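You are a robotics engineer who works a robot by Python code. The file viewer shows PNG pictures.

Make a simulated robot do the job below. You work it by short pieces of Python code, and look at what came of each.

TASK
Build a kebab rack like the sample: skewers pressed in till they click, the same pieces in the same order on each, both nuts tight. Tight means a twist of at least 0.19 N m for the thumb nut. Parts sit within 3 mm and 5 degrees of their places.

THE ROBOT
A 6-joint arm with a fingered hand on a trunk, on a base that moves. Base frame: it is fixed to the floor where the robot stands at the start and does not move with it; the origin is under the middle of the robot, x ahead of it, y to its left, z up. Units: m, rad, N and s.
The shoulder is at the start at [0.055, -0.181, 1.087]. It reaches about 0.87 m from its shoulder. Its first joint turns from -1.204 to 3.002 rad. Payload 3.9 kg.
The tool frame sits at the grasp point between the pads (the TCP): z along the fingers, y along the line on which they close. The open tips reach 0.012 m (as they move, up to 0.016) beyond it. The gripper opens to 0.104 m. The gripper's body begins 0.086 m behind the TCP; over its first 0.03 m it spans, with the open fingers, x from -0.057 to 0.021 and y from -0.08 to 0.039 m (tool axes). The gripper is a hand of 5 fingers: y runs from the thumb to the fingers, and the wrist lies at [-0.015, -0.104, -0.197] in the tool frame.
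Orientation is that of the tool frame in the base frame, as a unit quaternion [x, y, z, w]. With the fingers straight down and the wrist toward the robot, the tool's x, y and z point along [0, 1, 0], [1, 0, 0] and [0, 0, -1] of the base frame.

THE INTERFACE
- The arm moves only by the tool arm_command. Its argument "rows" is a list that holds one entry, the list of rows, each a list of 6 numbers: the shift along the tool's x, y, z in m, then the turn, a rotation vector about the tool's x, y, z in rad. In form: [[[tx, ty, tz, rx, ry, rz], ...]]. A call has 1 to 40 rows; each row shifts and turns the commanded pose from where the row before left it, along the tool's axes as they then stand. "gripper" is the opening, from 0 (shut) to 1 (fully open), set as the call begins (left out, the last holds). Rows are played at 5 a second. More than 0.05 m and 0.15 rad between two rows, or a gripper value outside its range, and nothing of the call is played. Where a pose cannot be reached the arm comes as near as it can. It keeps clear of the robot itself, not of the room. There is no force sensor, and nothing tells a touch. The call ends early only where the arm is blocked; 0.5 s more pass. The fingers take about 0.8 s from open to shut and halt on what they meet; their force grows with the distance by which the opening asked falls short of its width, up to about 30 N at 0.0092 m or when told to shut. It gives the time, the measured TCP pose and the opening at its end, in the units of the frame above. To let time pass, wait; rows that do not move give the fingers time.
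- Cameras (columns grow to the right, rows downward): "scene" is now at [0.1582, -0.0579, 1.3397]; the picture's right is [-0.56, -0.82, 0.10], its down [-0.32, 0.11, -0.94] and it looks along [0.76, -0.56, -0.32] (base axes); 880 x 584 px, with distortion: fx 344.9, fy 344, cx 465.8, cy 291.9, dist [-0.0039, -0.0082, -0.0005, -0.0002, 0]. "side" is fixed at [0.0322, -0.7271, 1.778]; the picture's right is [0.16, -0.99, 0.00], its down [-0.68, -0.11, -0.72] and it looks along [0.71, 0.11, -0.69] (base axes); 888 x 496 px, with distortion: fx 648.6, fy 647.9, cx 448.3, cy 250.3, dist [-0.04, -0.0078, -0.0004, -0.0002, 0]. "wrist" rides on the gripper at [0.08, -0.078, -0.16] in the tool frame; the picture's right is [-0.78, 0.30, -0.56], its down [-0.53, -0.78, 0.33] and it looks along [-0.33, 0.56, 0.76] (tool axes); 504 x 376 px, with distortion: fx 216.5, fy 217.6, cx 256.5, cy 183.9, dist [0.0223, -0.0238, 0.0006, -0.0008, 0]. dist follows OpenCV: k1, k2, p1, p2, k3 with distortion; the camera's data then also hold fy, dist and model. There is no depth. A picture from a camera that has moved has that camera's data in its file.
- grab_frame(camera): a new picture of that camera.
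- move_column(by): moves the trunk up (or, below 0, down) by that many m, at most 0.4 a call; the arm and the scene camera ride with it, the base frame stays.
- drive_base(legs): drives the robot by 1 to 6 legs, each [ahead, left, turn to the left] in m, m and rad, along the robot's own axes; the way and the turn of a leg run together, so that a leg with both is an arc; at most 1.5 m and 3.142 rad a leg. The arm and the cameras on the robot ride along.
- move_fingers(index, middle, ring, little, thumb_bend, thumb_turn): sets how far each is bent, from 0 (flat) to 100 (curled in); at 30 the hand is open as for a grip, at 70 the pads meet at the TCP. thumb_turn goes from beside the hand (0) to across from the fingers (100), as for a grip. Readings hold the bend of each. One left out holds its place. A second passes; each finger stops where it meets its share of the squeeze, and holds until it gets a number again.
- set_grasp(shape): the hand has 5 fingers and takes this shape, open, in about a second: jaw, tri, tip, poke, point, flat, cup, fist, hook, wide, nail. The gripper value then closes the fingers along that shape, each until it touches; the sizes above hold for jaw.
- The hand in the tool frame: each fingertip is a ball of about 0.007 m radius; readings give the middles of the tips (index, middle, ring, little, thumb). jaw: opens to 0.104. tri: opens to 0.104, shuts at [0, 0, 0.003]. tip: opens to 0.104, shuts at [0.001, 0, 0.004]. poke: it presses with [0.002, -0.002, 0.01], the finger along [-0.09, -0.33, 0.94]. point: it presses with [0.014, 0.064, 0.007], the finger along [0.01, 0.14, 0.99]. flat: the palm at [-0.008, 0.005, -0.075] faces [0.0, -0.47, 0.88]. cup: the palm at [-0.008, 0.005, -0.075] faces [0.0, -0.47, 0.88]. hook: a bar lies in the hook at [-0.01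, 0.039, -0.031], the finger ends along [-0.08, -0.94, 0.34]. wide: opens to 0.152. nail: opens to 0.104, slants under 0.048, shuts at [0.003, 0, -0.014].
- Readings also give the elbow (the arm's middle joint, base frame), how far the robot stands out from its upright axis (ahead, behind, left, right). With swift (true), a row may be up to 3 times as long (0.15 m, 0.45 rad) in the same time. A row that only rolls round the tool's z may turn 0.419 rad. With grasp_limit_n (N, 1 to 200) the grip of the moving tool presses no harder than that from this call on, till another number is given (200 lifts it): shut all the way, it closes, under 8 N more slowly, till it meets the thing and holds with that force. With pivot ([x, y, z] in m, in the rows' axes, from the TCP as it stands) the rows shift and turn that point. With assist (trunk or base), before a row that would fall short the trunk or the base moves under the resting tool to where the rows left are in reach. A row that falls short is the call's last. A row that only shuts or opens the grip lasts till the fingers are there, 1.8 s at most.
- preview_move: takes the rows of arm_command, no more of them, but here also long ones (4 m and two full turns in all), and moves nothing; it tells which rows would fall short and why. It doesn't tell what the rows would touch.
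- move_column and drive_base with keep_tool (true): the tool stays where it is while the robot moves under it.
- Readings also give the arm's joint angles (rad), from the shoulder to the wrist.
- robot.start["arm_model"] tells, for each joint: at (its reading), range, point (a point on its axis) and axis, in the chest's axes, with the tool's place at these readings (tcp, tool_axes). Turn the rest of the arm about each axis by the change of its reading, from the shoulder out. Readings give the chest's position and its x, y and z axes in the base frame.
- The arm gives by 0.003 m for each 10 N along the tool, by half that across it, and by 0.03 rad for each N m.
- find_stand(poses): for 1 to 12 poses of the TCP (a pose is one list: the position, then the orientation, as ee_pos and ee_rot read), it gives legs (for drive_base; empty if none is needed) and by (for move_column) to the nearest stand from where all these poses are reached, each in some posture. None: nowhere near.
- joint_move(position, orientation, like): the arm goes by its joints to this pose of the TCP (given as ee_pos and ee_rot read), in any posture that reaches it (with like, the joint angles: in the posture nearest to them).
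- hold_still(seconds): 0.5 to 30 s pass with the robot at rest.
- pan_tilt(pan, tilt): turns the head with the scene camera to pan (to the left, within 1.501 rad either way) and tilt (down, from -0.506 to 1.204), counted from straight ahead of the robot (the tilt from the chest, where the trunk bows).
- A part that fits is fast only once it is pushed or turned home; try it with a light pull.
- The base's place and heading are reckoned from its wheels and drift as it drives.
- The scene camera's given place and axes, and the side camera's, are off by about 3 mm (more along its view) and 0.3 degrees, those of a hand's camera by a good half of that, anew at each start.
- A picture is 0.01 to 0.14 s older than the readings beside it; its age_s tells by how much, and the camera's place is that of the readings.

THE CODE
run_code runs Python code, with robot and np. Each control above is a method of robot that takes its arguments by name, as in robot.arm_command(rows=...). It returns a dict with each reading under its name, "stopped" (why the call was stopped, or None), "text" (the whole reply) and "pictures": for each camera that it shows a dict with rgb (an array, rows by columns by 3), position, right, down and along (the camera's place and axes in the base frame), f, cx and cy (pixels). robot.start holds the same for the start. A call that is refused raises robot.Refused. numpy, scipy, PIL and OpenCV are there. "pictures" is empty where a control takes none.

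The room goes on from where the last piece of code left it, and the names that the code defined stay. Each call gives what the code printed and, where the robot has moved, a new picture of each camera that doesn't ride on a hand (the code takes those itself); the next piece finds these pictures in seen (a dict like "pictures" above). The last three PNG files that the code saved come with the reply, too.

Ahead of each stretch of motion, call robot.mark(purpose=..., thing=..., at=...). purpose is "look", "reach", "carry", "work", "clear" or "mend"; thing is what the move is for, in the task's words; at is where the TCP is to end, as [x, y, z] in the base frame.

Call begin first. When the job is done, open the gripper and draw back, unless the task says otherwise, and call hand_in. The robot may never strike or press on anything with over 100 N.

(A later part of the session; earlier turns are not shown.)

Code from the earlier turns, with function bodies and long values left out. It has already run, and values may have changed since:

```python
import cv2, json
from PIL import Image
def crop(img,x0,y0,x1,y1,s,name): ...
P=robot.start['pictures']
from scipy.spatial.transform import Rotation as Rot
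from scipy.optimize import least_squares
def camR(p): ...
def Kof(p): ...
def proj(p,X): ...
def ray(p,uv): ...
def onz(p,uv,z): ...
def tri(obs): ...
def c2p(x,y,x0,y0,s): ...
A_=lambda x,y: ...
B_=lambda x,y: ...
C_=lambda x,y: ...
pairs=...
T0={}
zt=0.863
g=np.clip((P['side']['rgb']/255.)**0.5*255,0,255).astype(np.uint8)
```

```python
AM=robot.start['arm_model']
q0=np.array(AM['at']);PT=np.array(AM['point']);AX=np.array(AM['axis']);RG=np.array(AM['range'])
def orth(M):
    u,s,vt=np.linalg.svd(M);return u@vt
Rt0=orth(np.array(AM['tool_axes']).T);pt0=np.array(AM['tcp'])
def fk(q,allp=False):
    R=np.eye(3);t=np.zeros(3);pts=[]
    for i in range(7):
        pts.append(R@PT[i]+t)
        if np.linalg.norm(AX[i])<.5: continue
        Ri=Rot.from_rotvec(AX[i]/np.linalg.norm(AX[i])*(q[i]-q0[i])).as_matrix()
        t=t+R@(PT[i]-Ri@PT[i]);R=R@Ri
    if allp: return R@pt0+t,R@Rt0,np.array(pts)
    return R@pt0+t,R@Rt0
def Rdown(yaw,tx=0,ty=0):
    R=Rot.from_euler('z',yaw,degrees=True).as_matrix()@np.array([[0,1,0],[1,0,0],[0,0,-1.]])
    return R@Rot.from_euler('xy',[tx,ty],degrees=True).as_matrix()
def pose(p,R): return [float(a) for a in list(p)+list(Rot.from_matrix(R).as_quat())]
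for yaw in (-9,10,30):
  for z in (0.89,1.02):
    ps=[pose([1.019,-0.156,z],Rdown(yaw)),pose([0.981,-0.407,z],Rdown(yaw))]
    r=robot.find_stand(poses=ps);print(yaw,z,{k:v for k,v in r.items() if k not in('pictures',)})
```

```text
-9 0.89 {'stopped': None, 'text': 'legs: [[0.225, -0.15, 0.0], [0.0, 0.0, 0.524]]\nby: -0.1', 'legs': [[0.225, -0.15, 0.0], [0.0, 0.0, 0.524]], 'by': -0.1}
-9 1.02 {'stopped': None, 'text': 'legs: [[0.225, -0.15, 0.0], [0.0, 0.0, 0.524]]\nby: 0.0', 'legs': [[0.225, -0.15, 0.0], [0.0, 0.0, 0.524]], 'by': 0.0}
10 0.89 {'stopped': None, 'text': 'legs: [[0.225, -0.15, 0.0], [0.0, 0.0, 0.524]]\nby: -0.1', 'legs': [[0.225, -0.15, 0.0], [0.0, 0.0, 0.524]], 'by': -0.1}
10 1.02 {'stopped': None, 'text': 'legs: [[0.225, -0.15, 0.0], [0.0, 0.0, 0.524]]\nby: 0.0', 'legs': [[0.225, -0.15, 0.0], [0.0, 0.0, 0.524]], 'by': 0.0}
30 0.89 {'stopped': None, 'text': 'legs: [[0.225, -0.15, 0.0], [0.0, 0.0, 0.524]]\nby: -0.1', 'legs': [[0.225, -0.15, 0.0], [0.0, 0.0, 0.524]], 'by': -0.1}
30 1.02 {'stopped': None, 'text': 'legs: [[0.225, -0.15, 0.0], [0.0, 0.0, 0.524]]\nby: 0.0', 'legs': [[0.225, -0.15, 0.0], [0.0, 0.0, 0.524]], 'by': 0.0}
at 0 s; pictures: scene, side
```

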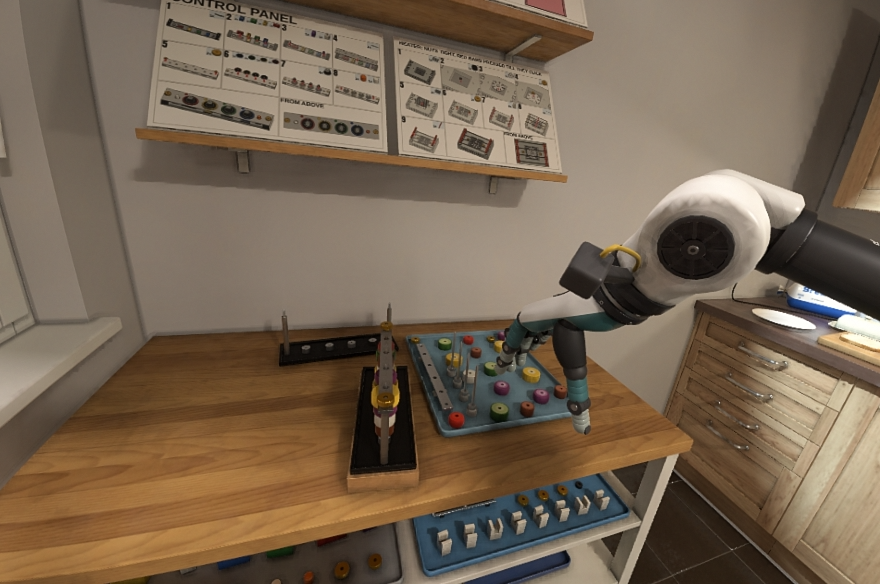

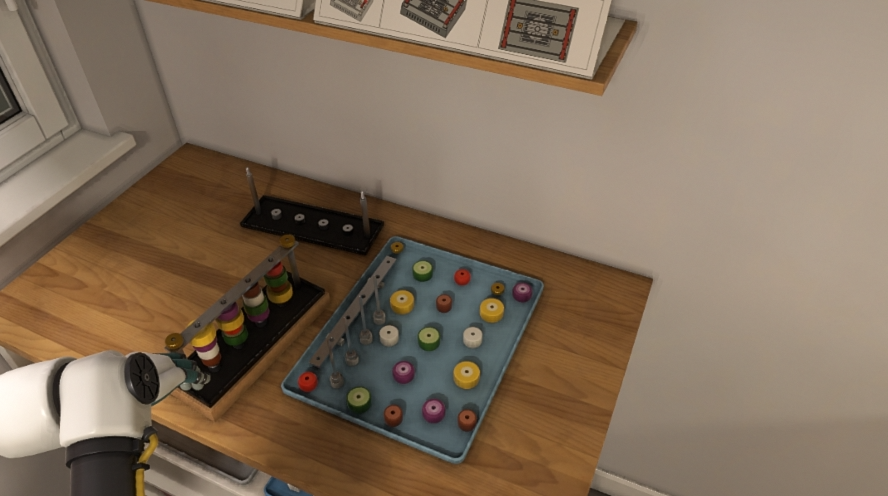

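```python
IDX=[0,1,3,4,5,6]
def ik(p,R,chest,qi=None):
    cp,cR=chest
    pl=cR.T@(np.array(p)-cp);Rl=cR.T@R
    qi=q0.copy() if qi is None else np.array(qi,float)
    def f(x):
        q=np.zeros(7);q[IDX]=x
        pp,RR=fk(q)
        return np.r_[(pp-pl),0.2*Rot.from_matrix(RR@Rl.T).as_rotvec()]
    s=least_squares(f,np.clip(qi[IDX],RG[IDX,0]+1e-3,RG[IDX,1]-1e-3),bounds=(RG[IDX,0],RG[IDX,1]),xtol=1e-8,max_nfev=60)
    q=np.zeros(7);q[IDX]=s.x
    return q,np.linalg.norm(s.fun)
def chest_of(r): return np.array(r['chest position']),orth(np.array(r['chest axes']).T)
ch0=chest_of(robot.start)
def chest_at(x,y,h,dz=0):
    Rz=Rot.from_euler('z',h,degrees=True).as_matrix()
    return np.array([x,y,dz])+Rz@(ch0[0]-np.array([-0.0024,0.0027,0])),Rz@ch0[1]
U=np.array([np.cos(np.radians(-16)),np.sin(np.radians(-16)),0]);V=np.array([-U[1],U[0],0])
def segd(a,b,c,d):
    t=np.linspace(0,1,25)[:,None]
    return np.min(np.linalg.norm((a+(b-a)*t)[:,None]-(c+(d-c)*t)[None],axis=2))
tests={'postL':([1.019,-0.156,1.03],-9),'s1low':([1.015,-0.198,0.89],-9),'s4low':([0.988,-0.363,0.89],-9),'nutA':([0.953,-0.476,0.877],-9),'purpleFar':([0.86,-0.73,0.877],-9),'red1':([0.612,-0.398,0.877],-9),'brown2':([0.579,-0.67,0.877],-9)}
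for (u,v,h) in [(0.24,-0.08,30),(0.24,0.05,30),(0.24,0.05,45),(0.24,-0.08,45),(0.24,-0.08,60),(0.24,0.05,14)]:
    b=u*U+v*V;ch=chest_at(b[0],b[1],h)
    print('stand',u,v,h,b)
    for k,(p,yaw) in tests.items():
        q,e=ik(p,Rdown(yaw),ch);_,_,pts=fk(q,True);pts=pts@ch[1].T+ch[0]
        print('  ',k,q[IDX].round(2),round(e,4),'elbow',pts[3].round(2),'clr',round(segd(pts[4],pts[5],T0['snutN'],T0['snutF']),3))
```

```text
stand 0.24 -0.08 30 [ 0.2087 -0.1431  0.    ]
   postL [-0.55  2.57  1.03 -0.58  0.65 -2.7 ] 0.0393 elbow [ 0.62 -0.33  1.27] clr 0.236
   s1low [-0.78  2.57  1.04 -0.76  0.51 -2.49] 0.0064 elbow [ 0.65 -0.31  1.22] clr 0.149
   s4low [ 0.89  1.02  1.21 -2.52  1.44 -2.85] 0.0 elbow [ 0.61 -0.45  0.97] clr 0.084
   nutA [ 0.4   1.43  1.15 -1.97  1.1  -2.85] 0.0 elbow [ 0.55 -0.54  1.05] clr 0.169
   purpleFar [ 0.05  1.61  0.64 -1.73  0.97 -3.  ] 0.0975 elbow [ 0.54 -0.54  1.1 ] clr 0.313
   red1 [ 0.03  1.92  2.51 -2.04  1.68 -1.37] 0.1053 elbow [ 0.55 -0.52  1.19] clr 0.045
   brown2 [-1.15  1.91  2.35 -2.83  2.01 -0.62] 0.2628 elbow [ 0.61 -0.49  1.08] clr 0.192
stand 0.24 0.05 30 [ 0.2445 -0.0181  0.    ]
   postL [-0.38  2.42  1.12 -0.93  0.79 -2.6 ] 0.0 elbow [ 0.63 -0.26  1.28] clr 0.265
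   s1low [ 0.89  0.95  1.3  -2.59  1.52 -2.78] 0.0 elbow [ 0.65 -0.31  0.96] clr 0.021
   s4low [ 0.38  1.47  1.12 -1.91  1.09 -2.88] 0.0 elbow [ 0.58 -0.42  1.06] clr 0.091
   nutA [ 0.12  1.6   0.88 -1.66  0.98 -3.  ] 0.0385 elbow [ 0.58 -0.42  1.09] clr 0.142
   purpleFar [-0.15  1.59  0.41 -1.69  0.74 -3.  ] 0.1398 elbow [ 0.58 -0.42  1.08] clr 0.229
   red1 [-0.56  2.08  2.51 -2.31  1.8  -0.91] 0.1888 elbow [ 0.65 -0.33  1.19] clr 0.037
   brown2 [-1.15  1.54  1.17 -2.86  0.86 -1.21] 0.3118 elbow [ 0.55 -0.44  1.05] clr 0.227
stand 0.24 0.05 45 [ 0.2445 -0.0181  0.    ]
   postL [ 0.23  1.89  1.22 -1.67  1.21 -2.49] 0.0 elbow [ 0.66 -0.31  1.19] clr 0.198
   s1low [ 0.21  1.62  1.18 -1.91  1.17 -2.52] 0.0253 elbow [ 0.67 -0.32  1.1 ] clr 0.09
   s4low [ 0.23  1.6   0.65 -1.75  1.21 -3.  ] 0.0699 elbow [ 0.67 -0.32  1.1 ] clr 0.093
   nutA [ 0.11  1.6   0.42 -1.76  1.14 -3.  ] 0.1088 elbow [ 0.67 -0.32  1.09] clr 0.098
   purpleFar [-1.15  1.42  0.16 -0.76  0.47 -3.  ] 0.1752 elbow [ 0.62 -0.37  1.04] clr 0.167
   red1 [-1.15  1.96  2.51 -2.51  2.01 -0.3 ] 0.2143 elbow [ 0.72 -0.23  1.09] clr 0.078
   brown2 [-1.15  0.94  0.03 -2.58 -1.41 -1.39] 0.1268 elbow [ 0.48 -0.42  1.01] clr 0.303
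stand 0.24 -0.08 45 [ 0.2087 -0.1431  0.    ]
   postL [-0.35  2.32  1.02 -1.1   0.92 -2.43] 0.0 elbow [ 0.65 -0.3   1.27] clr 0.255
   s1low [-0.46  2.14  1.17 -1.36  0.7  -2.23] 0.0 elbow [ 0.67 -0.34  1.21] clr 0.145
   s4low [ 0.21  1.6   1.02 -1.84  1.14 -2.69] 0.0307 elbow [ 0.64 -0.44  1.1 ] clr 0.116
   nutA [ 0.18  1.59  0.67 -1.71  1.18 -3.  ] 0.0679 elbow [ 0.64 -0.44  1.09] clr 0.167
   purpleFar [-0.22  1.57  0.15 -1.59  0.95 -3.  ] 0.1565 elbow [ 0.63 -0.45  1.07] clr 0.235
   red1 [-0.4   2.    2.51 -2.09  1.84 -0.86] 0.1647 elbow [ 0.66 -0.37  1.19] clr 0.025
   brown2 [-1.15  1.51  2.16 -2.86  2.01 -0.76] 0.2978 elbow [ 0.61 -0.47  1.05] clr 0.186
stand 0.24 -0.08 60 [ 0.2087 -0.1431  0.    ]
   postL [ 0.64  1.64  1.16 -2.13  1.52 -2.48] 0.0001 elbow [ 0.69 -0.34  1.12] clr 0.142
   s1low [ 0.22  1.62  0.99 -1.97  1.27 -2.46] 0.0402 elbow [ 0.7  -0.32  1.1 ] clr 0.094
   s4low [ 0.29  1.61  0.4  -1.83  1.3  -3.  ] 0.0871 elbow [ 0.7  -0.33  1.1 ] clr 0.098
   nutA [ 0.23  1.6   0.16 -1.89  1.24 -3.  ] 0.1235 elbow [ 0.7  -0.32  1.1 ] clr 0.103
   purpleFar [-1.15  1.27  0.03 -0.65  0.73 -3.  ] 0.1731 elbow [ 0.63 -0.42  1.03] clr 0.203
   red1 [-1.15  1.91  2.51 -2.42  2.01 -0.12] 0.1899 elbow [ 0.72 -0.24  1.08] clr 0.058
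   brown2 [-1.15  1.17  1.92 -2.86  2.01 -0.81] 0.3308 elbow [ 0.6  -0.44  1.03] clr 0.177
stand 0.24 0.05 14 [ 0.2445 -0.0181  0.    ]
   postL [-0.47  2.57  1.31 -0.37  0.36 -3.  ] 0.07 elbow [ 0.58 -0.31  1.29] clr 0.207
   s1low [-0.74  2.57  1.24 -0.39  0.24 -3.  ] 0.0372 elbow [ 0.62 -0.3   1.23] clr 0.118
   s4low [ 1.    0.82  1.18 -2.62  1.41 -3.  ] 0.0203 elbow [ 0.59 -0.37  0.95] clr 0.051
   nutA [ 0.77  1.09  1.16 -2.33  1.21 -3.  ] 0.0359 elbow [ 0.52 -0.44  0.98] clr 0.131
   purpleFar [-0.13  1.67  0.86 -1.61  0.59 -3.  ] 0.0974 elbow [ 0.46 -0.49  1.11] clr 0.286
   red1 [-0.03  1.97  2.5  -2.2   1.55 -1.53] 0.125 elbow [ 0.47 -0.46  1.21] clr 0.029
   brown2 [ 0.06  1.63  0.83 -1.82  1.4  -3.  ] 0.2025 elbow [ 0.46 -0.5   1.1 ] clr 0.303
at 0 s; pictures: none, as the robot has not moved
```

```python
AXn=np.array([a/np.linalg.norm(a) if np.linalg.norm(a)>.5 else a for a in AX])
def rodr(a,th):
    K=np.array([[0,-a[2],a[1]],[a[2],0,-a[0]],[-a[1],a[0],0]])
    return np.eye(3)+np.sin(th)[:,None,None]*K+(1-np.cos(th))[:,None,None]*(K@K)
def fkv(Q):
    n=len(Q);R=np.tile(np.eye(3),(n,1,1));t=np.zeros((n,3));pts=[];axs=[]
    for j,i in enumerate(IDX):
        pts.append(R@PT[i]+t);axs.append(R@AXn[i])
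        Ri=rodr(AXn[i],Q[:,j]-q0[i])
        t=t+np.einsum('nij,nj->ni',R,PT[i]-Ri@PT[i]);R=R@Ri
    return R@pt0+t,R@Rt0,np.stack(pts,1),np.stack(axs,1)
LO=RG[IDX,0];HI=RG[IDX,1]
def ikv(Pl,Rl,Q,it=40,lim=True):
    Q=Q.copy()
    for _ in range(it):
        p,R,pts,axs=fkv(Q)
        e=np.c_[Pl-p,0.2*Rot.from_matrix(Rl@R.transpose(0,2,1)).as_rotvec()]
        J=np.concatenate([np.cross(axs,p[:,None]-pts),0.2*axs],2).transpose(0,2,1)
        lam=1e-6+0.02*(e**2).sum(1)
        d=np.linalg.solve(J.transpose(0,2,1)@J+lam[:,None,None]*np.eye(6),np.einsum('nij,ni->nj',J,e)[...,None])[...,0]
        d/=np.maximum(1,np.abs(d).max(1)/0.4)[:,None]
        Q+=d
        if lim: Q=np.clip(Q,LO,HI)
    p,R,pts,axs=fkv(Q)
    e=np.c_[Pl-p,0.2*Rot.from_matrix(Rl@R.transpose(0,2,1)).as_rotvec()]
    J=np.concatenate([np.cross(axs,p[:,None]-pts),0.2*axs],2).transpose(0,2,1)
    return Q,np.linalg.norm(e,axis=1),pts,np.linalg.svd(J,compute_uv=False)[:,-1]
rng=np.random.default_rng(0)
def allik(p,R,ch,n=40):
    Pl=np.tile(ch[1].T@(np.array(p)-ch[0]),(n,1));Rl=np.tile(ch[1].T@R,(n,1,1))
    Q,e,pts,sv=ikv(Pl,Rl,rng.uniform(LO,HI,(n,6)),60)
    out=[]
    for q,ee,pp,s in zip(Q,e,pts,sv):
        if ee<5e-4 and not any(np.abs(q-o[0]).max()<.05 for o in out): out.append((q,pp@ch[1].T+ch[0],s))
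    return out
import time
t=time.time()
b=0.24*U-0.08*V;ch=chest_at(b[0],b[1],20)
for k,(p,_) in tests.items():
    print(k)
    for yaw in (-60,-30,-9,15,40,65,90):
        s=allik(p,Rdown(yaw),ch)
        for q,pts,sv in s: print('   ',yaw,q.round(2),'elb',pts[2].round(2),round(sv,3))
print(time.time()-t)
print(PT,AX)
```

```text
postL
    -30 [ 1.82 -0.03  0.22 -0.49 -1.44  0.86] elb [ 0.63 -0.17  1.14] 0.011
    -30 [ 1.74  0.15  0.55  2.73  1.6  -2.54] elb [ 0.65 -0.23  1.12] 0.026
    -9 [ 1.65  0.01  0.62 -0.29 -1.51  0.42] elb [ 0.64 -0.19  1.09] 0.044
    15 [ 1.64  0.08  0.7   0.01 -1.52  0.01] elb [ 0.65 -0.21  1.08] 0.046
    40 [ 1.82  0.15  0.37  0.29 -1.44 -0.46] elb [ 0.65 -0.23  1.14] 0.011
    40 [ 1.94  0.15  0.12  0.28 -1.32 -0.5 ] elb [ 0.64 -0.24  1.18] 0.01
s1low
    -30 [ 1.35  0.03  0.74 -0.46 -1.46  0.79] elb [ 0.63 -0.2   0.99] 0.059
    -30 [ 1.33  0.24  0.92  2.85  1.57 -2.54] elb [ 0.64 -0.26  0.98] 0.066
    -9 [ 1.28  0.09  0.93 -0.22 -1.44  0.4 ] elb [ 0.63 -0.22  0.96] 0.073
    15 [ 1.27  0.17  0.98  0.1  -1.44 -0.02] elb [ 0.63 -0.24  0.96] 0.072
    40 [ 1.37  0.24  0.83  0.41 -1.46 -0.47] elb [ 0.65 -0.26  1.  ] 0.051
    40 [ 1.4   0.43  0.58 -2.58  1.34  2.43] elb [ 0.65 -0.32  1.01] 0.045
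s4low
    -60 [ 1.26  0.47  1.02  2.81  1.78 -2.26] elb [ 0.64 -0.34  0.98] 0.071
    -60 [ 1.28  0.26  0.82 -0.48 -1.67  1.06] elb [ 0.64 -0.27  0.97] 0.064
    -30 [ 1.14  0.35  1.14 -0.17 -1.6   0.59] elb [ 0.62 -0.31  0.93] 0.083
    -9 [ 1.09  0.43  1.24  0.12 -1.56  0.28] elb [ 0.62 -0.34  0.93] 0.083
    -9 [ 1.1   0.69  1.13 -2.79  1.49 -2.99] elb [ 0.61 -0.42  0.96] 0.083
    -9 [-0.75  2.48  1.07 -0.66  0.45 -2.81] elb [ 0.61 -0.41  1.22] 0.044
    15 [ 1.11  0.53  1.21  0.45 -1.54 -0.11] elb [ 0.62 -0.37  0.94] 0.073
    15 [-0.77  2.38  1.09 -0.06  0.43  2.51] elb [ 0.6  -0.44  1.2 ] 0.05
    15 [ 1.13  0.73  0.97 -2.5   1.4   2.83] elb [ 0.61 -0.43  0.97] 0.073
    40 [ 1.24  0.57  1.    0.71 -1.58 -0.58] elb [ 0.63 -0.38  0.98] 0.053
    40 [ 1.29  0.72  0.65 -2.33  1.44  2.25] elb [ 0.62 -0.42  1.  ] 0.05
    40 [-0.9   2.39  0.91  0.35  0.74  1.82] elb [ 0.62 -0.43  1.17] 0.049
nutA
    -60 [ 1.09  0.49  1.08 -0.26 -1.71  0.96] elb [ 0.62 -0.36  0.93] 0.074
    -60 [-0.74  2.53  1.38  1.74 -0.81  1.89] elb [ 0.61 -0.4   1.23] 0.044
    -60 [-0.8   2.47  0.94 -1.1   0.89 -1.78] elb [ 0.61 -0.41  1.21] 0.056
    -30 [-0.6   2.32  1.52  1.4  -0.57  1.58] elb [ 0.58 -0.46  1.23] 0.038
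    -30 [ 0.95  0.9   1.2  -2.76  1.52 -2.68] elb [ 0.57 -0.48  0.96] 0.075
    -30 [-0.66  2.31  1.09 -1.11  0.59 -2.3 ] elb [ 0.58 -0.46  1.21] 0.045
    -30 [ 0.94  0.64  1.32  0.13 -1.6   0.58] elb [ 0.59 -0.41  0.92] 0.073
    -9 [ 0.89  0.75  1.37  0.45 -1.51  0.29] elb [ 0.57 -0.45  0.92] 0.066
    -9 [-0.56  2.24  1.5   1.53 -0.38  1.07] elb [ 0.57 -0.48  1.22] 0.024
    -9 [-0.63  2.19  1.1  -0.8   0.45 -2.98] elb [ 0.57 -0.5   1.2 ] 0.04
    15 [ 0.93  0.83  1.28  0.78 -1.47 -0.14] elb [ 0.57 -0.47  0.94] 0.058
    15 [-0.68  2.12  1.07 -0.19  0.51  2.35] elb [ 0.56 -0.51  1.18] 0.046
    15 [ 0.98  0.97  0.93 -2.2   1.33  2.69] elb [ 0.57 -0.5   0.98] 0.06
    40 [ 1.21  0.91  0.57 -2.15  1.46  2.07] elb [ 0.59 -0.48  1.01] 0.041
    40 [ 1.13  0.81  1.    0.95 -1.58 -0.69] elb [ 0.6  -0.45  0.98] 0.043
    40 [-0.88  2.17  0.84  0.26  0.86  1.7 ] elb [ 0.59 -0.49  1.15] 0.043
    40 [-0.91  2.39  0.7  -2.85 -0.95 -1.23] elb [ 0.62 -0.43  1.17] 0.036
purpleFar
    -60 [-0.43  1.89  0.8  -1.43  0.87 -2.25] elb [ 0.51 -0.56  1.15] 0.032
    -60 [ 0.63  1.16  1.14  0.49 -1.46  0.95] elb [ 0.51 -0.55  0.98] 0.027
    -60 [-0.28  1.79  1.26  1.23 -0.98  1.4 ] elb [ 0.49 -0.58  1.14] 0.029
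    -60 [ 0.71  1.33  0.89 -2.51  1.34 -2.44] elb [ 0.5  -0.58  1.03] 0.035
    -9 [-0.36  1.7   0.66 -0.71  0.78  2.53] elb [ 0.48 -0.59  1.11] 0.017
    -9 [ 0.61  1.38  0.59 -1.74  1.09  2.63] elb [ 0.49 -0.58  1.04] 0.018
    15 [ 1.29  1.15  0.47  0.92 -1.41 -0.88] elb [ 0.56 -0.53  1.05] 0.004
red1
brown2
5.9744250774383545
[[ 0.0389 -0.1076  0.0013]
 [ 0.0389 -0.1773  0.0016]
 [ 0.0113 -0.2662  0.0362]
 [-0.0297 -0.4736  0.1355]
 [ 0.0522 -0.4623  0.1943]
 [ 0.2061 -0.3295  0.2649]
 [ 0.2463 -0.3298  0.2274]] [[-0.0006 -1.      0.0036]
 [-0.7796 -0.0018 -0.6263]
 [ 0.      0.      0.    ]
 [-0.5613  0.4454  0.6975]
 [ 0.825   0.368   0.4289]
 [-0.2618  0.9214 -0.2871]
 [ 0.731  -0.0049 -0.6824]]
at 0 s; pictures: none, as the robot has not moved
```

```python
import matplotlib
matplotlib.use('Agg')
import matplotlib.pyplot as plt
def reachmap(z,yaws,ch,tx=0,ty=0,xs=np.arange(0.2,0.95,0.03),ys=np.arange(-0.8,0.3,0.03)):
    G=np.array([[x,y,z] for x in xs for y in ys]);res={}
    for yaw in yaws:
        R=Rdown(yaw,tx,ty);n=len(G)
        Pl=(G-ch[0])@ch[1];Rl=np.tile(ch[1].T@R,(n,1,1))
        best=np.zeros(n)
        for seed in ([0.2,2.2,1.6,-1.1,0.8,-2.4],[-0.5,2.3,1.2,-1.0,0.7,-2.3]):
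            Q,e,pts,sv=ikv(Pl,Rl,np.tile(seed,(n,1)).astype(float),30)
            el=(pts[:,2]@ch[1].T+ch[0])
            ok=(e<5e-4)&(Q[:,4]>0)&(Q[:,5]<0)&(el[:,2]>z+0.17)
            best=np.maximum(best,ok*sv)
        res[yaw]=best.reshape(len(xs),len(ys))
    return xs,ys,res
ch=chest_at(0,0,0)
yaws=(-90,-65,-40,-15,10)
fig,ax=plt.subplots(4,5,figsize=(18,11))
for i,z in enumerate((1.02,0.88,0.76,0.64)):
    xs,ys,res=reachmap(z,yaws,ch)
    for j,y in enumerate(yaws):
        ax[i,j].pcolormesh(ys,xs,res[y],vmin=0,vmax=0.08);ax[i,j].set_title(f'z{z} yaw{y}');ax[i,j].invert_xaxis();ax[i,j].set_aspect(1);ax[i,j].grid(alpha=.3)
plt.tight_layout();plt.savefig('a.png',dpi=80);plt.close()
```

```text
Traceback (most recent call last):
  File "code8", line 2, in <module>
    import matplotlib
ModuleNotFoundError: No module named 'matplotlib'
at 0 s; pictures: none, as the robot has not moved
```

```python
def reachmap(z,yaws,ch,tx=0,ty=0,xs=np.arange(0.2,0.95,0.03),ys=np.arange(-0.8,0.3,0.03)):
    G=np.array([[x,y,z] for x in xs for y in ys]);res={}
    for yaw in yaws:
        R=Rdown(yaw,tx,ty);n=len(G)
        Pl=(G-ch[0])@ch[1];Rl=np.tile(ch[1].T@R,(n,1,1))
        best=np.zeros(n)
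        for seed in ([0.2,2.2,1.6,-1.1,0.8,-2.4],[-0.5,2.3,1.2,-1.0,0.7,-2.3]):
            Q,e,pts,sv=ikv(Pl,Rl,np.tile(seed,(n,1)).astype(float),30)
            el=(pts[:,2]@ch[1].T+ch[0])
            ok=(e<5e-4)&(Q[:,4]>0)&(Q[:,5]<0)&(el[:,2]>z+0.17)
            best=np.maximum(best,ok*sv)
        res[yaw]=best.reshape(len(xs),len(ys))
    return xs,ys,res
def mapimg(xs,ys,M,title):
    im=cv2.applyColorMap(np.clip(M/0.08*255,0,255).astype(np.uint8)[::-1,::-1],cv2.COLORMAP_VIRIDIS)[...,::-1]
    im=cv2.resize(im,None,fx=8,fy=8,interpolation=cv2.INTER_NEAREST).copy()
    for x in (0.4,0.6,0.8):
        r=int((xs[-1]-x)/0.03*8+4);cv2.line(im,(0,r),(im.shape[1],r),(200,200,200),1);cv2.putText(im,str(x),(0,r),0,.35,(255,255,255))
    for y in (0,-.2,-.4,-.6):
        c=int((ys[-1]-y)/0.03*8+4);cv2.line(im,(c,0),(c,im.shape[0]),(200,200,200),1);cv2.putText(im,str(y),(c,im.shape[0]-3),0,.35,(255,255,255))
    cv2.putText(im,title,(3,12),0,.45,(255,255,0));im[:,-2:]=255;im[-2:]=255;return im
ch=chest_at(0,0,0)
yaws=(-100,-75,-50,-25,0)
rows=[]
for i,z in enumerate((1.02,0.88,0.76,0.64)):
    xs,ys,res=reachmap(z,yaws,ch)
    rows.append(np.hstack([mapimg(xs,ys,res[y],f'z{z} yaw{y}') for y in yaws]))
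Image.fromarray(np.vstack(rows)).save('a.png')
```

```text
at 0 s; pictures: a.png
```

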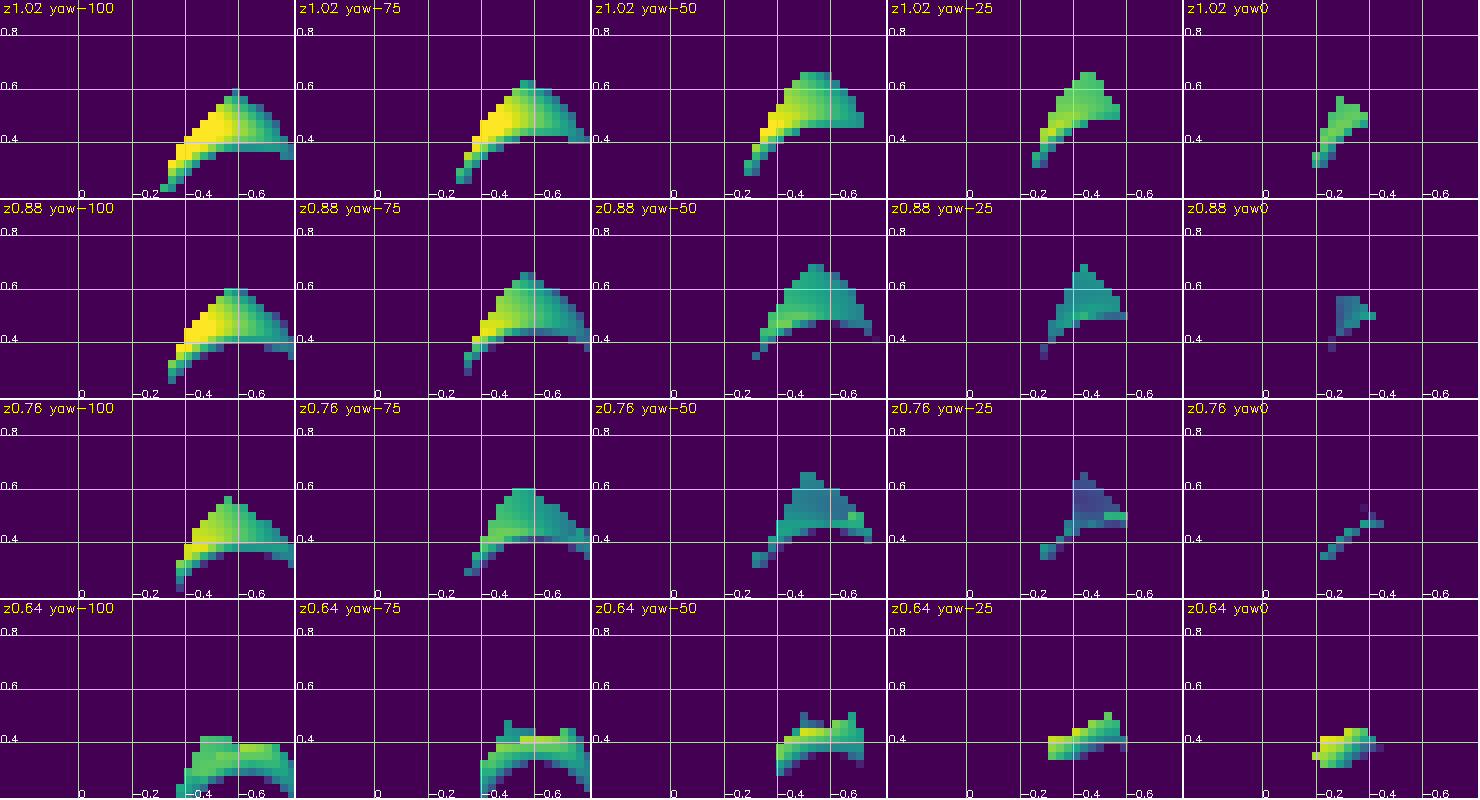

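```python
def reachmap2(z,yaws,ch,seed,tx=0,ty=0,xs=np.arange(0.2,0.95,0.03),ys=np.arange(-0.8,0.3,0.03)):
    G=np.array([[x,y,z] for x in xs for y in ys]);res={};els={}
    for yaw in yaws:
        R=Rdown(yaw,tx,ty);n=len(G)
        Pl=(G-ch[0])@ch[1];Rl=np.tile(ch[1].T@R,(n,1,1))
        Q,e,pts,sv=ikv(Pl,Rl,np.tile(seed,(n,1)).astype(float),30)
        el=(pts[:,2]@ch[1].T+ch[0])
        ok=(e<5e-4)&(Q[:,4]*seed[4]>0)
        res[yaw]=(ok*sv).reshape(len(xs),len(ys));els[yaw]=(ok*(el[:,2]-z)).reshape(len(xs),len(ys))
    return xs,ys,res,els
yaws=(-75,-50,-25,0,25)
rows=[];rows2=[]
for i,z in enumerate((1.02,0.88,0.76,0.64)):
    xs,ys,res,els=reachmap2(z,yaws,ch,[0.8,0.5,1.4,0.1,-1.5,0.3])
    rows.append(np.hstack([mapimg(xs,ys,res[y],f'z{z} yaw{y}') for y in yaws]))
    rows2.append(np.hstack([mapimg(xs,ys,els[y]*0.4,f'elbow z{z} yaw{y}') for y in yaws]))
Image.fromarray(np.vstack(rows)).save('a.png');Image.fromarray(np.vstack(rows2)).save('b.png')
```

```text
at 0 s; pictures: a.png, b.png
```

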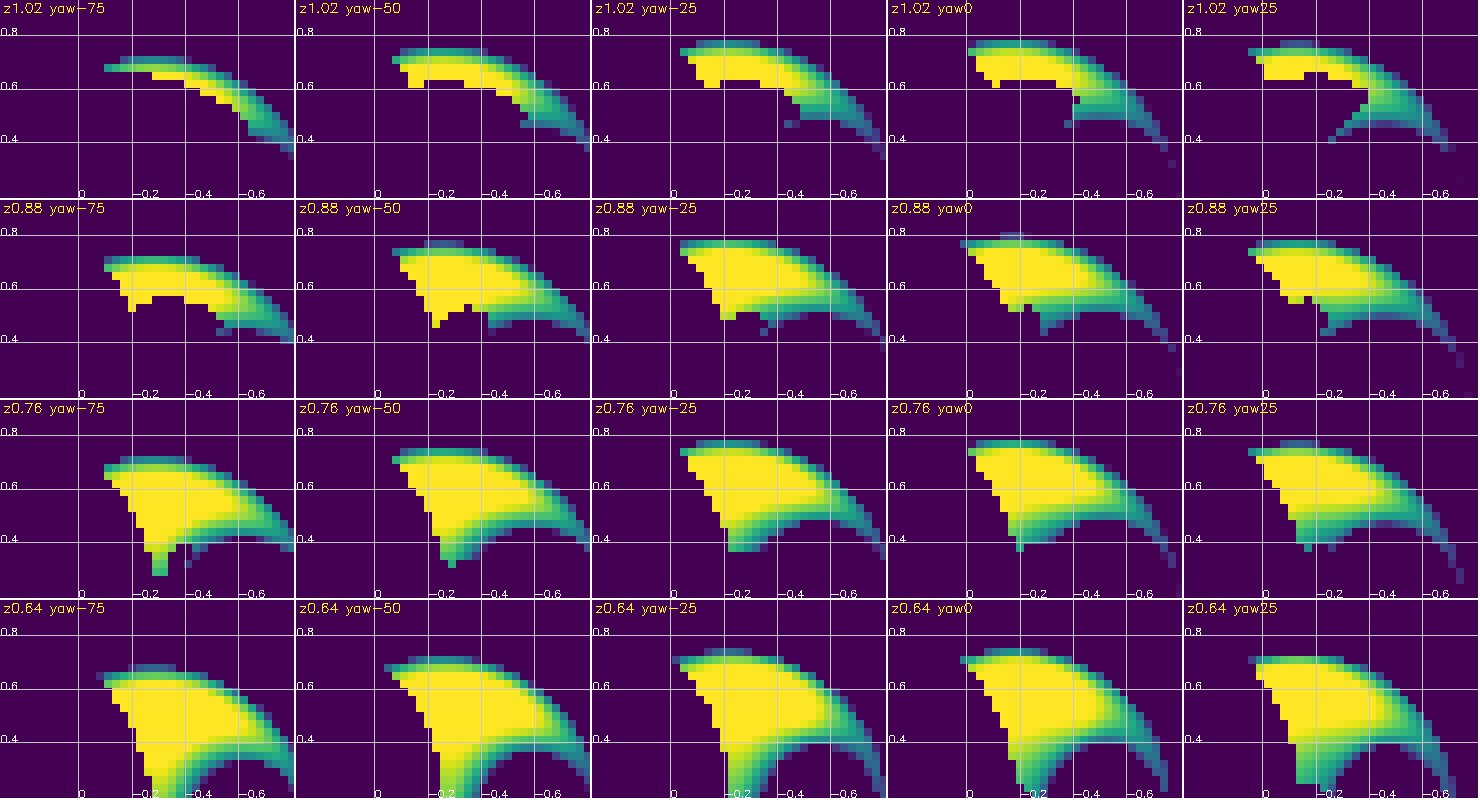

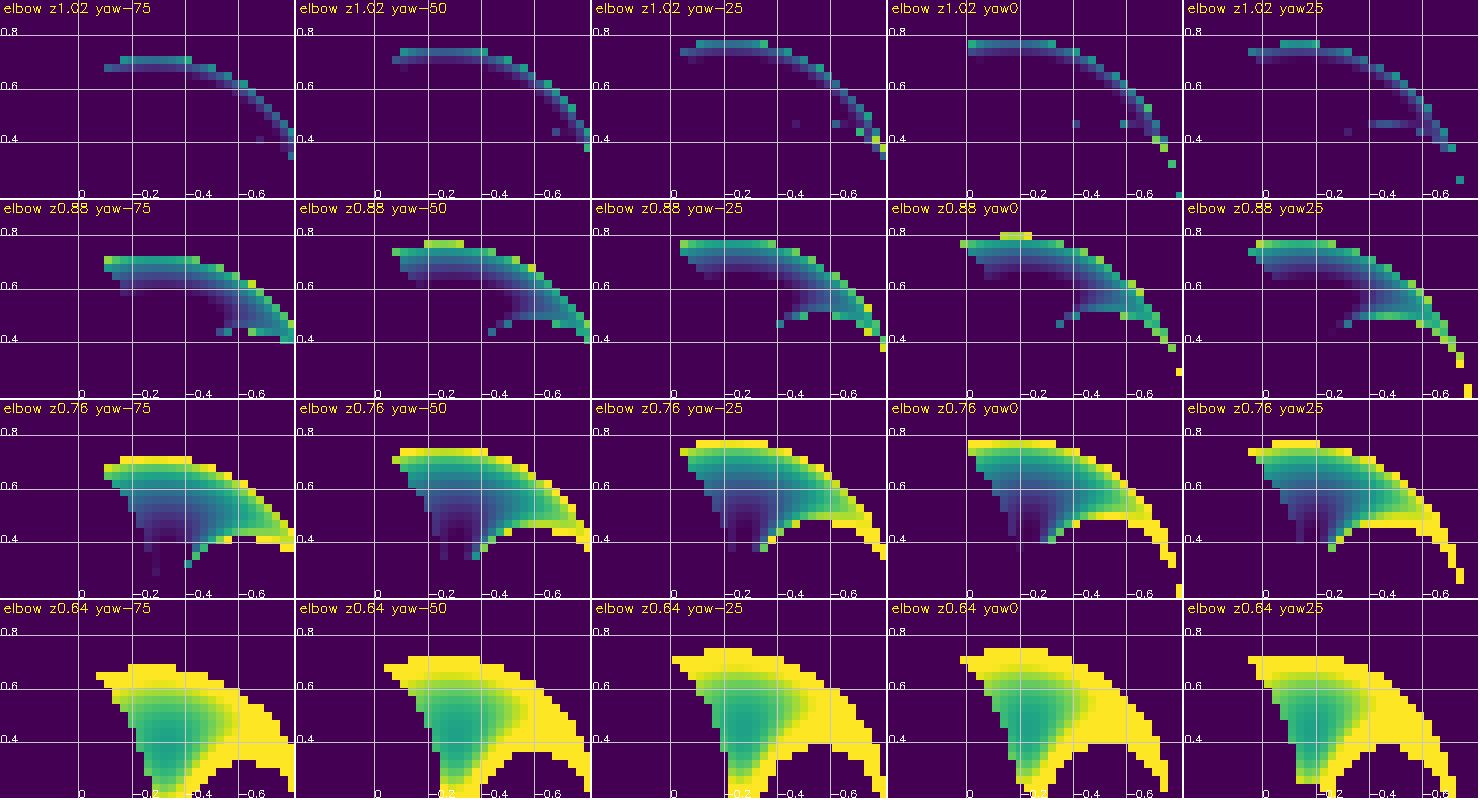

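```python
cur={'p':np.array(robot.start['ee_pos']),'R':Rot.from_quat(robot.start['ee_rot']).as_matrix()}
def relrow(p0,R0,p1,R1): return [float(a) for a in np.r_[R0.T@(np.array(p1)-p0),Rot.from_matrix(R0.T@R1).as_rotvec()]]
for p in ([0.6,-0.2,1.3],[0.7,-0.2,0.88],[0.8,-0.2,0.88],[0.85,-0.2,0.88],[0.7,-0.2,1.4],[0.9,-0.2,0.7]):
    r=robot.preview_move(rows=[[relrow(cur['p'],cur['R'],p,Rdown(0))]]);print(p,r['text'])
for z in (1.5,1.4,1.3,1.2,1.1,1.0,0.9,0.8,0.7,0.6):
    lo,hi=0.5,1.1;by=None
    for _ in range(7):
        m=(lo+hi)/2
        r=robot.find_stand(poses=[pose([m,-0.2,z],Rdown(0))])
        if r.get('legs')==[]: lo=m;by=r['by']
        else: hi=m
    print(z,round(lo,3),by)
```

```text
[0.6, -0.2, 1.3] would fall short: row 1 (row 1: joint 2, 6 at its end (1 is at the shoulder); short by 0.205 m and 0.0 rad; the last pose is in reach with the trunk moved by 0.25 m; with assist the robot looks for a place from which the rows are in reach)
fingertips at the last pose, as now bent (base frame): [[0.657, -0.192, 1.3], [0.658, -0.209, 1.299], [0.658, -0.226, 1.303], [0.656, -0.241, 1.322], [0.54, -0.198, 1.3]]
[0.7, -0.2, 0.88] would fall short: row 1 (row 1: joint 2 at its end (1 is at the shoulder); short by 0.22 m and 0.0 rad; another posture of the arm reaches the last pose; with assist the robot looks for a place from which the rows are in reach)
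fingertips at the last pose, as now bent (base frame): [[0.758, -0.193, 0.88], [0.759, -0.21, 0.879], [0.759, -0.227, 0.883], [0.757, -0.242, 0.902], [0.641, -0.199, 0.881]]
[0.8, -0.2, 0.88] would fall short: row 1 (row 1: joint 2 at its end (1 is at the shoulder); short by 0.301 m and 0.0 rad; another posture of the arm reaches the last pose; with assist the robot looks for a place from which the rows are in reach)
fingertips at the last pose, as now bent (base frame): [[0.858, -0.193, 0.88], [0.859, -0.21, 0.879], [0.859, -0.227, 0.883], [0.857, -0.242, 0.902], [0.741, -0.199, 0.881]]
[0.85, -0.2, 0.88] would fall short: row 1 (row 1: joint 2 at its end (1 is at the shoulder); short by 0.347 m and 0.0 rad; no clear posture reaches the last pose from here; it does with the base 0.1 m ahead and 0.0 to the left; with assist the robot looks for a place from which the rows are in reach)
fingertips at the last pose, as now bent (base frame): [[0.908, -0.193, 0.88], [0.909, -0.21, 0.879], [0.909, -0.227, 0.883], [0.907, -0.242, 0.902], [0.791, -0.199, 0.881]]
[0.7, -0.2, 1.4] would fall short: row 1 (row 1: joint 6 at its end (1 is at the shoulder); short by 0.348 m and 0.0 rad; the last pose is in reach with the trunk moved by 0.25 m; with assist the robot looks for a place from which the rows are in reach)
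fingertips at the last pose, as now bent (base frame): [[0.757, -0.192, 1.4], [0.758, -0.209, 1.399], [0.758, -0.226, 1.403], [0.756, -0.241, 1.422], [0.64, -0.198, 1.401]]
[0.9, -0.2, 0.7] would fall short: row 1 (row 1: joint 2 at its end (1 is at the shoulder); short by 0.436 m and 0.0 rad; no clear posture reaches the last pose from here; it does with the base 0.1 m ahead and 0.0 to the left and the trunk moved by -0.15; with assist the robot looks for a place from which the rows are in reach)
fingertips at the last pose, as now bent (base frame): [[0.958, -0.193, 0.7], [0.959, -0.21, 0.699], [0.959, -0.227, 0.703], [0.957, -0.242, 0.722], [0.841, -0.199, 0.701]]
1.5 0.5 None
1.4 0.5 None
1.3 0.5 None
1.2 0.631 0.2
1.1 0.645 0.1
1.0 0.673 0.0
0.9 0.702 -0.1
0.8 0.716 -0.1
0.7 0.763 -0.2
0.6 0.767 -0.2
at 0 s; pictures: scene, side
```

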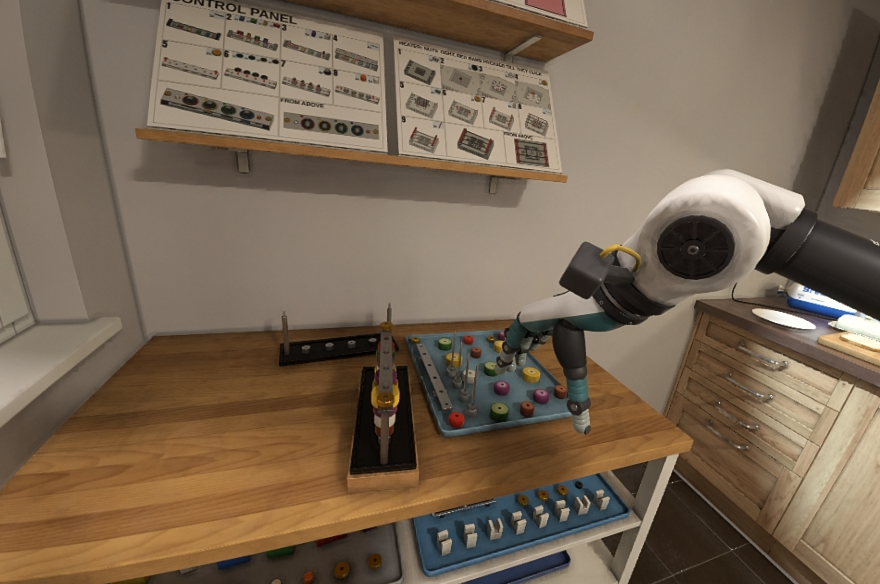

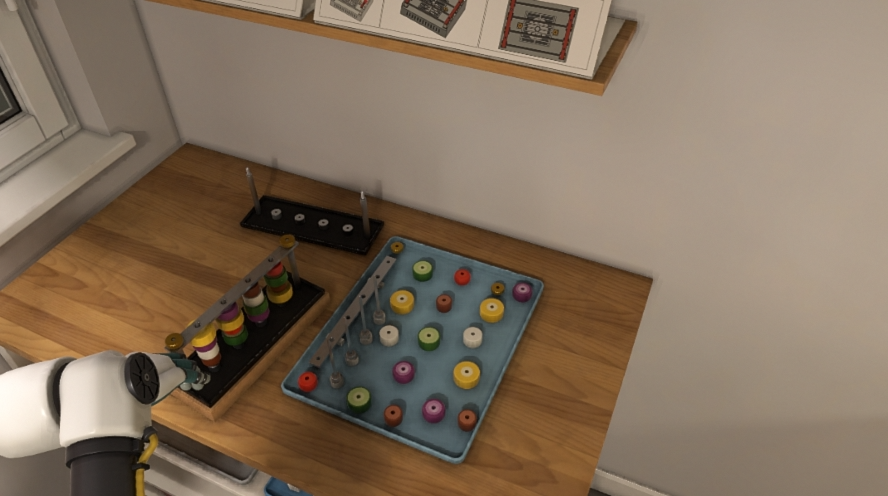

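```python
side_px={'nutA':(508,104),'nutB':(911,269),'redN':(148,633),'greenN':(354,706),'brownN':(491,770),'purpleN':(654,751),'brownR':(788,789),'purpleM':(533,596),'yellowN':(787,606),'whiteL':(475,450),'greenM':(636,462),'whiteR':(811,456),'yellowL':(528,315),'brownF':(696,320),'yellowF':(888,347),'greenF':(610,190),'redF':(769,215),'purpleF':(1011,275)}
IT={k:onz(P['side'],B_(*v),0.879 if 'nut' in k else 0.8853) for k,v in side_px.items()}
for i,v in enumerate([(263,622),(325,535),(383,452),(437,372)]): IT[f'sk{i+1}']=onz(P['side'],B_(*v),0.888)
IT['bar']=(T0['bar1']+T0['bar6'])/2
for k in ['postL top','sock1','sock2','sock3','sock4','postR top']: IT[k]=T0[k]
for k,X in IT.items(): print(k,X,'uv',round(X@U,3),round(X@V,3))
print('sample',T0['snutN']@U,T0['snutN']@V,T0['snutF']@U,T0['snutF']@V)
def chest_at(x,y,h,dz=0):
    Rz=Rot.from_euler('z',h,degrees=True).as_matrix()
    dx=np.interp(dz,[-.1,0,.1,.2,.26],[.03,0,-.026,-.043,-.05])
    return np.array([x,y,dz])+Rz@(ch0[0]-np.array([-0.0024-dx,0.0027,0])),Rz@ch0[1]
SS=np.linspace(T0['snutN'],T0['snutF'],10)
def armclr(pts):
    t=np.linspace(0,1,8)[None,:,None]
    fa=pts[:,2][:,None]*(1-t)+pts[:,4][:,None]*t
    ua=pts[:,1][:,None]*(1-t)+pts[:,2][:,None]*t
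    A=np.concatenate([fa,ua],1);rad=np.r_[0.065,0.06,0.05,0.045,0.045,0.045,0.05,0.068,np.full(8,0.06)]
    d=A[:,:,None]-SS[None,None];d[...,2]=np.maximum(d[...,2],0)
    c=np.linalg.norm(d,axis=3).min(2)-rad-0.01
    ct=np.where(A@U>0.5,A[...,2]-0.885-rad,1)
    return np.minimum(c,ct).min(1)
def evalstand(u,v,h,dz,names=None):
    b=u*U+v*V;ch=chest_at(b[0],b[1],h-16,dz)
    names=names or list(IT);L=[]
    for k in names:
        rack=k.startswith(('post','sock'))
        ys=(-39,-24,-9,6,21) if rack else (-76,-56,-36,-16,4,24)
        zs=((0.98,1.02) if 'post' in k else (0.895,1.02)) if rack else (0.877,0.96)
        for y in ys:
            for z in zs: L.append((k,y,np.r_[IT[k][:2],z]))
    G=np.array([l[2] for l in L]);Rl=np.array([ch[1].T@RD[l[1]] for l in L])
    Q,e,pts,sv=ikv((G-ch[0])@ch[1],Rl,np.tile([0.8,0.5,1.4,0.1,-1.5,0.3],(len(L),1)),14)
    c=armclr(pts@ch[1].T+ch[0])
    ok=(e<5e-4)&(sv>0.03)&(c>0.01)&(np.minimum(Q-LO,HI-Q).min(1)>0.05)
    ok=ok[0::2]&ok[1::2];out={k:[] for k in names}
    for l,o in zip(L[0::2],ok):
        if o: out[l[0]].append(l[1])
    return out
RD={y:Rdown(y) for y in (-39,-24,-9,6,21,-76,-56,-36,-16,4,24)}
t=time.time();RES={}
for dz in (0.1,0.17,0.24):
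  for h in (10,20,30,40,50):
    for v in (-0.3,-0.22,-0.14,-0.06,0.02,0.1):
        RES[dz,h,v]=evalstand(0.265,v,h,dz)
print(time.time()-t)
for key,o in RES.items():
    rk=[k for k in o if o[k] and k.startswith(('post','sock'))];tr=[k for k in o if o[k] and k not in rk]
    if len(rk)>=3: print(key,[k[:5] for k in rk],len(tr),tr)
```

```text
nutA [ 0.9521 -0.476   0.879 ] uv 1.046 -0.195
nutB [ 0.871  -0.6881  0.879 ] uv 1.027 -0.421
redN [ 0.6112 -0.3984  0.8853] uv 0.697 -0.214
greenN [ 0.5904 -0.4915  0.8853] uv 0.703 -0.31
brownN [ 0.5701 -0.5525  0.8853] uv 0.7 -0.374
purpleN [ 0.5888 -0.6146  0.8853] uv 0.735 -0.428
brownR [ 0.58   -0.6695  0.8853] uv 0.742 -0.484
purpleM [ 0.6547 -0.5517  0.8853] uv 0.781 -0.35
yellowN [ 0.6663 -0.6572  0.8853] uv 0.822 -0.448
whiteL [ 0.7271 -0.5105  0.8853] uv 0.84 -0.29
greenM [ 0.7316 -0.5815  0.8853] uv 0.864 -0.357
whiteR [ 0.7469 -0.6566  0.8853] uv 0.899 -0.425
yellowL [ 0.8087 -0.517   0.8853] uv 0.92 -0.274
brownF [ 0.8177 -0.594   0.8853] uv 0.95 -0.346
yellowF [ 0.8152 -0.6831  0.8853] uv 0.972 -0.432
greenF [ 0.8942 -0.5394  0.8853] uv 1.008 -0.272
redF [ 0.8896 -0.6176  0.8853] uv 1.025 -0.349
purpleF [ 0.8686 -0.7351  0.8853] uv 1.038 -0.467
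sk1 [ 0.6223 -0.4447  0.888 ] uv 0.721 -0.256
sk2 [ 0.6697 -0.4584  0.888 ] uv 0.77 -0.256
sk3 [ 0.7175 -0.4716  0.888 ] uv 0.82 -0.256
sk4 [ 0.7662 -0.4843  0.888 ] uv 0.87 -0.254
bar [ 0.7809 -0.4356  0.8805] uv 0.871 -0.203
postL top [ 1.0194 -0.1556  0.9881] uv 1.023 0.131
sock1 [ 1.0153 -0.198   0.8808] uv 1.031 0.09
sock2 [ 1.0066 -0.2528  0.8806] uv 1.037 0.034
sock3 [ 0.9975 -0.308   0.8809] uv 1.044 -0.021
sock4 [ 0.988  -0.3632  0.8811] uv 1.05 -0.077
postR top [ 0.9807 -0.4066  0.9879] uv 1.055 -0.121
sample 0.6019950999894191 -0.06375690721915907 0.85580124642735 -0.0910399781195793
9.452244758605957
(0.1, 10, 0.1) ['postL', 'sock1', 'sock2', 'postR'] 12 ['purpleM', 'yellowN', 'whiteL', 'greenM', 'whiteR', 'yellowL', 'brownF', 'greenF', 'sk2', 'sk3', 'sk4', 'bar']
(0.1, 20, -0.06) ['sock3', 'sock4', 'postR'] 10 ['nutA', 'nutB', 'whiteR', 'yellowL', 'brownF', 'yellowF', 'greenF', 'redF', 'purpleF', 'sk4']
(0.1, 20, 0.1) ['postL', 'sock1', 'sock2'] 7 ['nutA', 'whiteR', 'yellowL', 'brownF', 'yellowF', 'greenF', 'sk4']
(0.1, 30, -0.14) ['sock2', 'sock3', 'sock4', 'postR'] 8 ['nutA', 'nutB', 'yellowL', 'brownF', 'yellowF', 'greenF', 'redF', 'purpleF']
(0.1, 30, -0.06) ['postL', 'sock4', 'postR'] 8 ['nutA', 'nutB', 'yellowL', 'brownF', 'yellowF', 'greenF', 'redF', 'purpleF']
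(0.1, 30, 0.02) ['postL', 'sock4', 'postR'] 6 ['nutA', 'nutB', 'brownF', 'yellowF', 'greenF', 'redF']
(0.1, 30, 0.1) ['postL', 'sock1', 'postR'] 3 ['nutA', 'greenF', 'redF']
(0.1, 40, -0.22) ['sock3', 'sock4', 'postR'] 5 ['nutA', 'nutB', 'greenF', 'redF', 'purpleF']
(0.1, 40, -0.14) ['postL', 'sock4', 'postR'] 5 ['nutA', 'nutB', 'greenF', 'redF', 'purpleF']
(0.1, 40, -0.06) ['postL', 'sock4', 'postR'] 3 ['nutA', 'greenF', 'redF']
(0.1, 40, 0.02) ['postL', 'sock4', 'postR'] 2 ['nutA', 'greenF']
(0.1, 40, 0.1) ['postL', 'sock4', 'postR'] 1 ['nutA']
(0.1, 50, -0.3) ['sock3', 'sock4', 'postR'] 4 ['nutA', 'greenF', 'redF', 'purpleF']
(0.1, 50, -0.22) ['sock3', 'sock4', 'postR'] 2 ['nutA', 'greenF']
(0.1, 50, -0.14) ['sock3', 'sock4', 'postR'] 1 ['nutA']
(0.1, 50, -0.06) ['sock3', 'sock4', 'postR'] 1 ['nutA']
(0.17, 20, 0.02) ['postL', 'sock2', 'sock3', 'sock4', 'postR'] 13 ['nutA', 'whiteL', 'greenM', 'whiteR', 'yellowL', 'brownF', 'yellowF', 'greenF', 'redF', 'sk2', 'sk3', 'sk4', 'bar']
(0.17, 20, 0.1) ['postL', 'sock1', 'sock2', 'sock3', 'sock4', 'postR'] 10 ['nutA', 'whiteL', 'greenM', 'whiteR', 'yellowL', 'brownF', 'greenF', 'sk3', 'sk4', 'bar']
(0.17, 30, -0.06) ['postL', 'sock2', 'sock3', 'sock4', 'postR'] 9 ['nutA', 'nutB', 'yellowL', 'brownF', 'yellowF', 'greenF', 'redF', 'sk4', 'bar']
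(0.17, 30, 0.02) ['postL', 'sock1', 'sock4', 'postR'] 6 ['nutA', 'yellowL', 'brownF', 'yellowF', 'greenF', 'redF']
(0.17, 30, 0.1) ['postL', 'sock1', 'sock4', 'postR'] 4 ['nutA', 'yellowL', 'brownF', 'greenF']
(0.17, 40, -0.14) ['sock2', 'sock3', 'sock4', 'postR'] 8 ['nutA', 'nutB', 'yellowL', 'brownF', 'greenF', 'redF', 'purpleF', 'bar']
(0.17, 40, -0.06) ['postL', 'sock3', 'sock4', 'postR'] 5 ['nutA', 'nutB', 'yellowL', 'greenF', 'redF']
(0.17, 40, 0.02) ['postL', 'sock1', 'sock3', 'sock4', 'postR'] 3 ['nutA', 'greenF', 'redF']
(0.17, 40, 0.1) ['postL', 'sock1', 'sock4', 'postR'] 1 ['nutA']
(0.17, 50, -0.22) ['sock2', 'sock3', 'sock4', 'postR'] 5 ['nutA', 'nutB', 'greenF', 'redF', 'bar']
(0.17, 50, -0.14) ['postL', 'sock1', 'sock3', 'sock4', 'postR'] 2 ['nutA', 'greenF']
(0.17, 50, -0.06) ['postL', 'sock3', 'sock4', 'postR'] 1 ['nutA']
(0.24, 30, 0.02) ['postL', 'sock2', 'sock3', 'sock4', 'postR'] 10 ['nutA', 'whiteL', 'whiteR', 'yellowL', 'brownF', 'yellowF', 'greenF', 'sk3', 'sk4', 'bar']
(0.24, 30, 0.1) ['postL', 'sock1', 'sock2', 'sock3', 'sock4', 'postR'] 4 ['yellowL', 'brownF', 'greenF', 'sk4']
(0.24, 40, -0.06) ['postL', 'sock2', 'sock3', 'sock4', 'postR'] 9 ['nutA', 'nutB', 'yellowL', 'brownF', 'yellowF', 'greenF', 'redF', 'sk4', 'bar']
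(0.24, 40, 0.02) ['postL', 'sock1', 'sock2', 'sock3', 'sock4', 'postR'] 3 ['nutA', 'greenF', 'redF']
(0.24, 40, 0.1) ['postL', 'sock1', 'sock2', 'sock3', 'sock4', 'postR'] 2 ['nutA', 'greenF']
(0.24, 50, -0.14) ['postL', 'sock2', 'sock3', 'sock4', 'postR'] 5 ['nutA', 'nutB', 'yellowL', 'greenF', 'redF']
(0.24, 50, -0.06) ['postL', 'sock1', 'sock2', 'sock3', 'sock4', 'postR'] 2 ['nutA', 'greenF']
(0.24, 50, 0.02) ['postL', 'sock1', 'sock2', 'sock3', 'sock4', 'postR'] 1 ['nutA']
(0.24, 50, 0.1) ['postL', 'sock1', 'sock2', 'sock3'] 0 []
at 0 s; pictures: none, as the robot has not moved
```

```python
crop(P['scene']['rgb'],380,420,760,584,3.5,'a.png')
crop(P['wrist']['rgb'],0,30,380,376,3.5,'b.png')
```

```text
at 0 s; pictures: a.png, b.png
```

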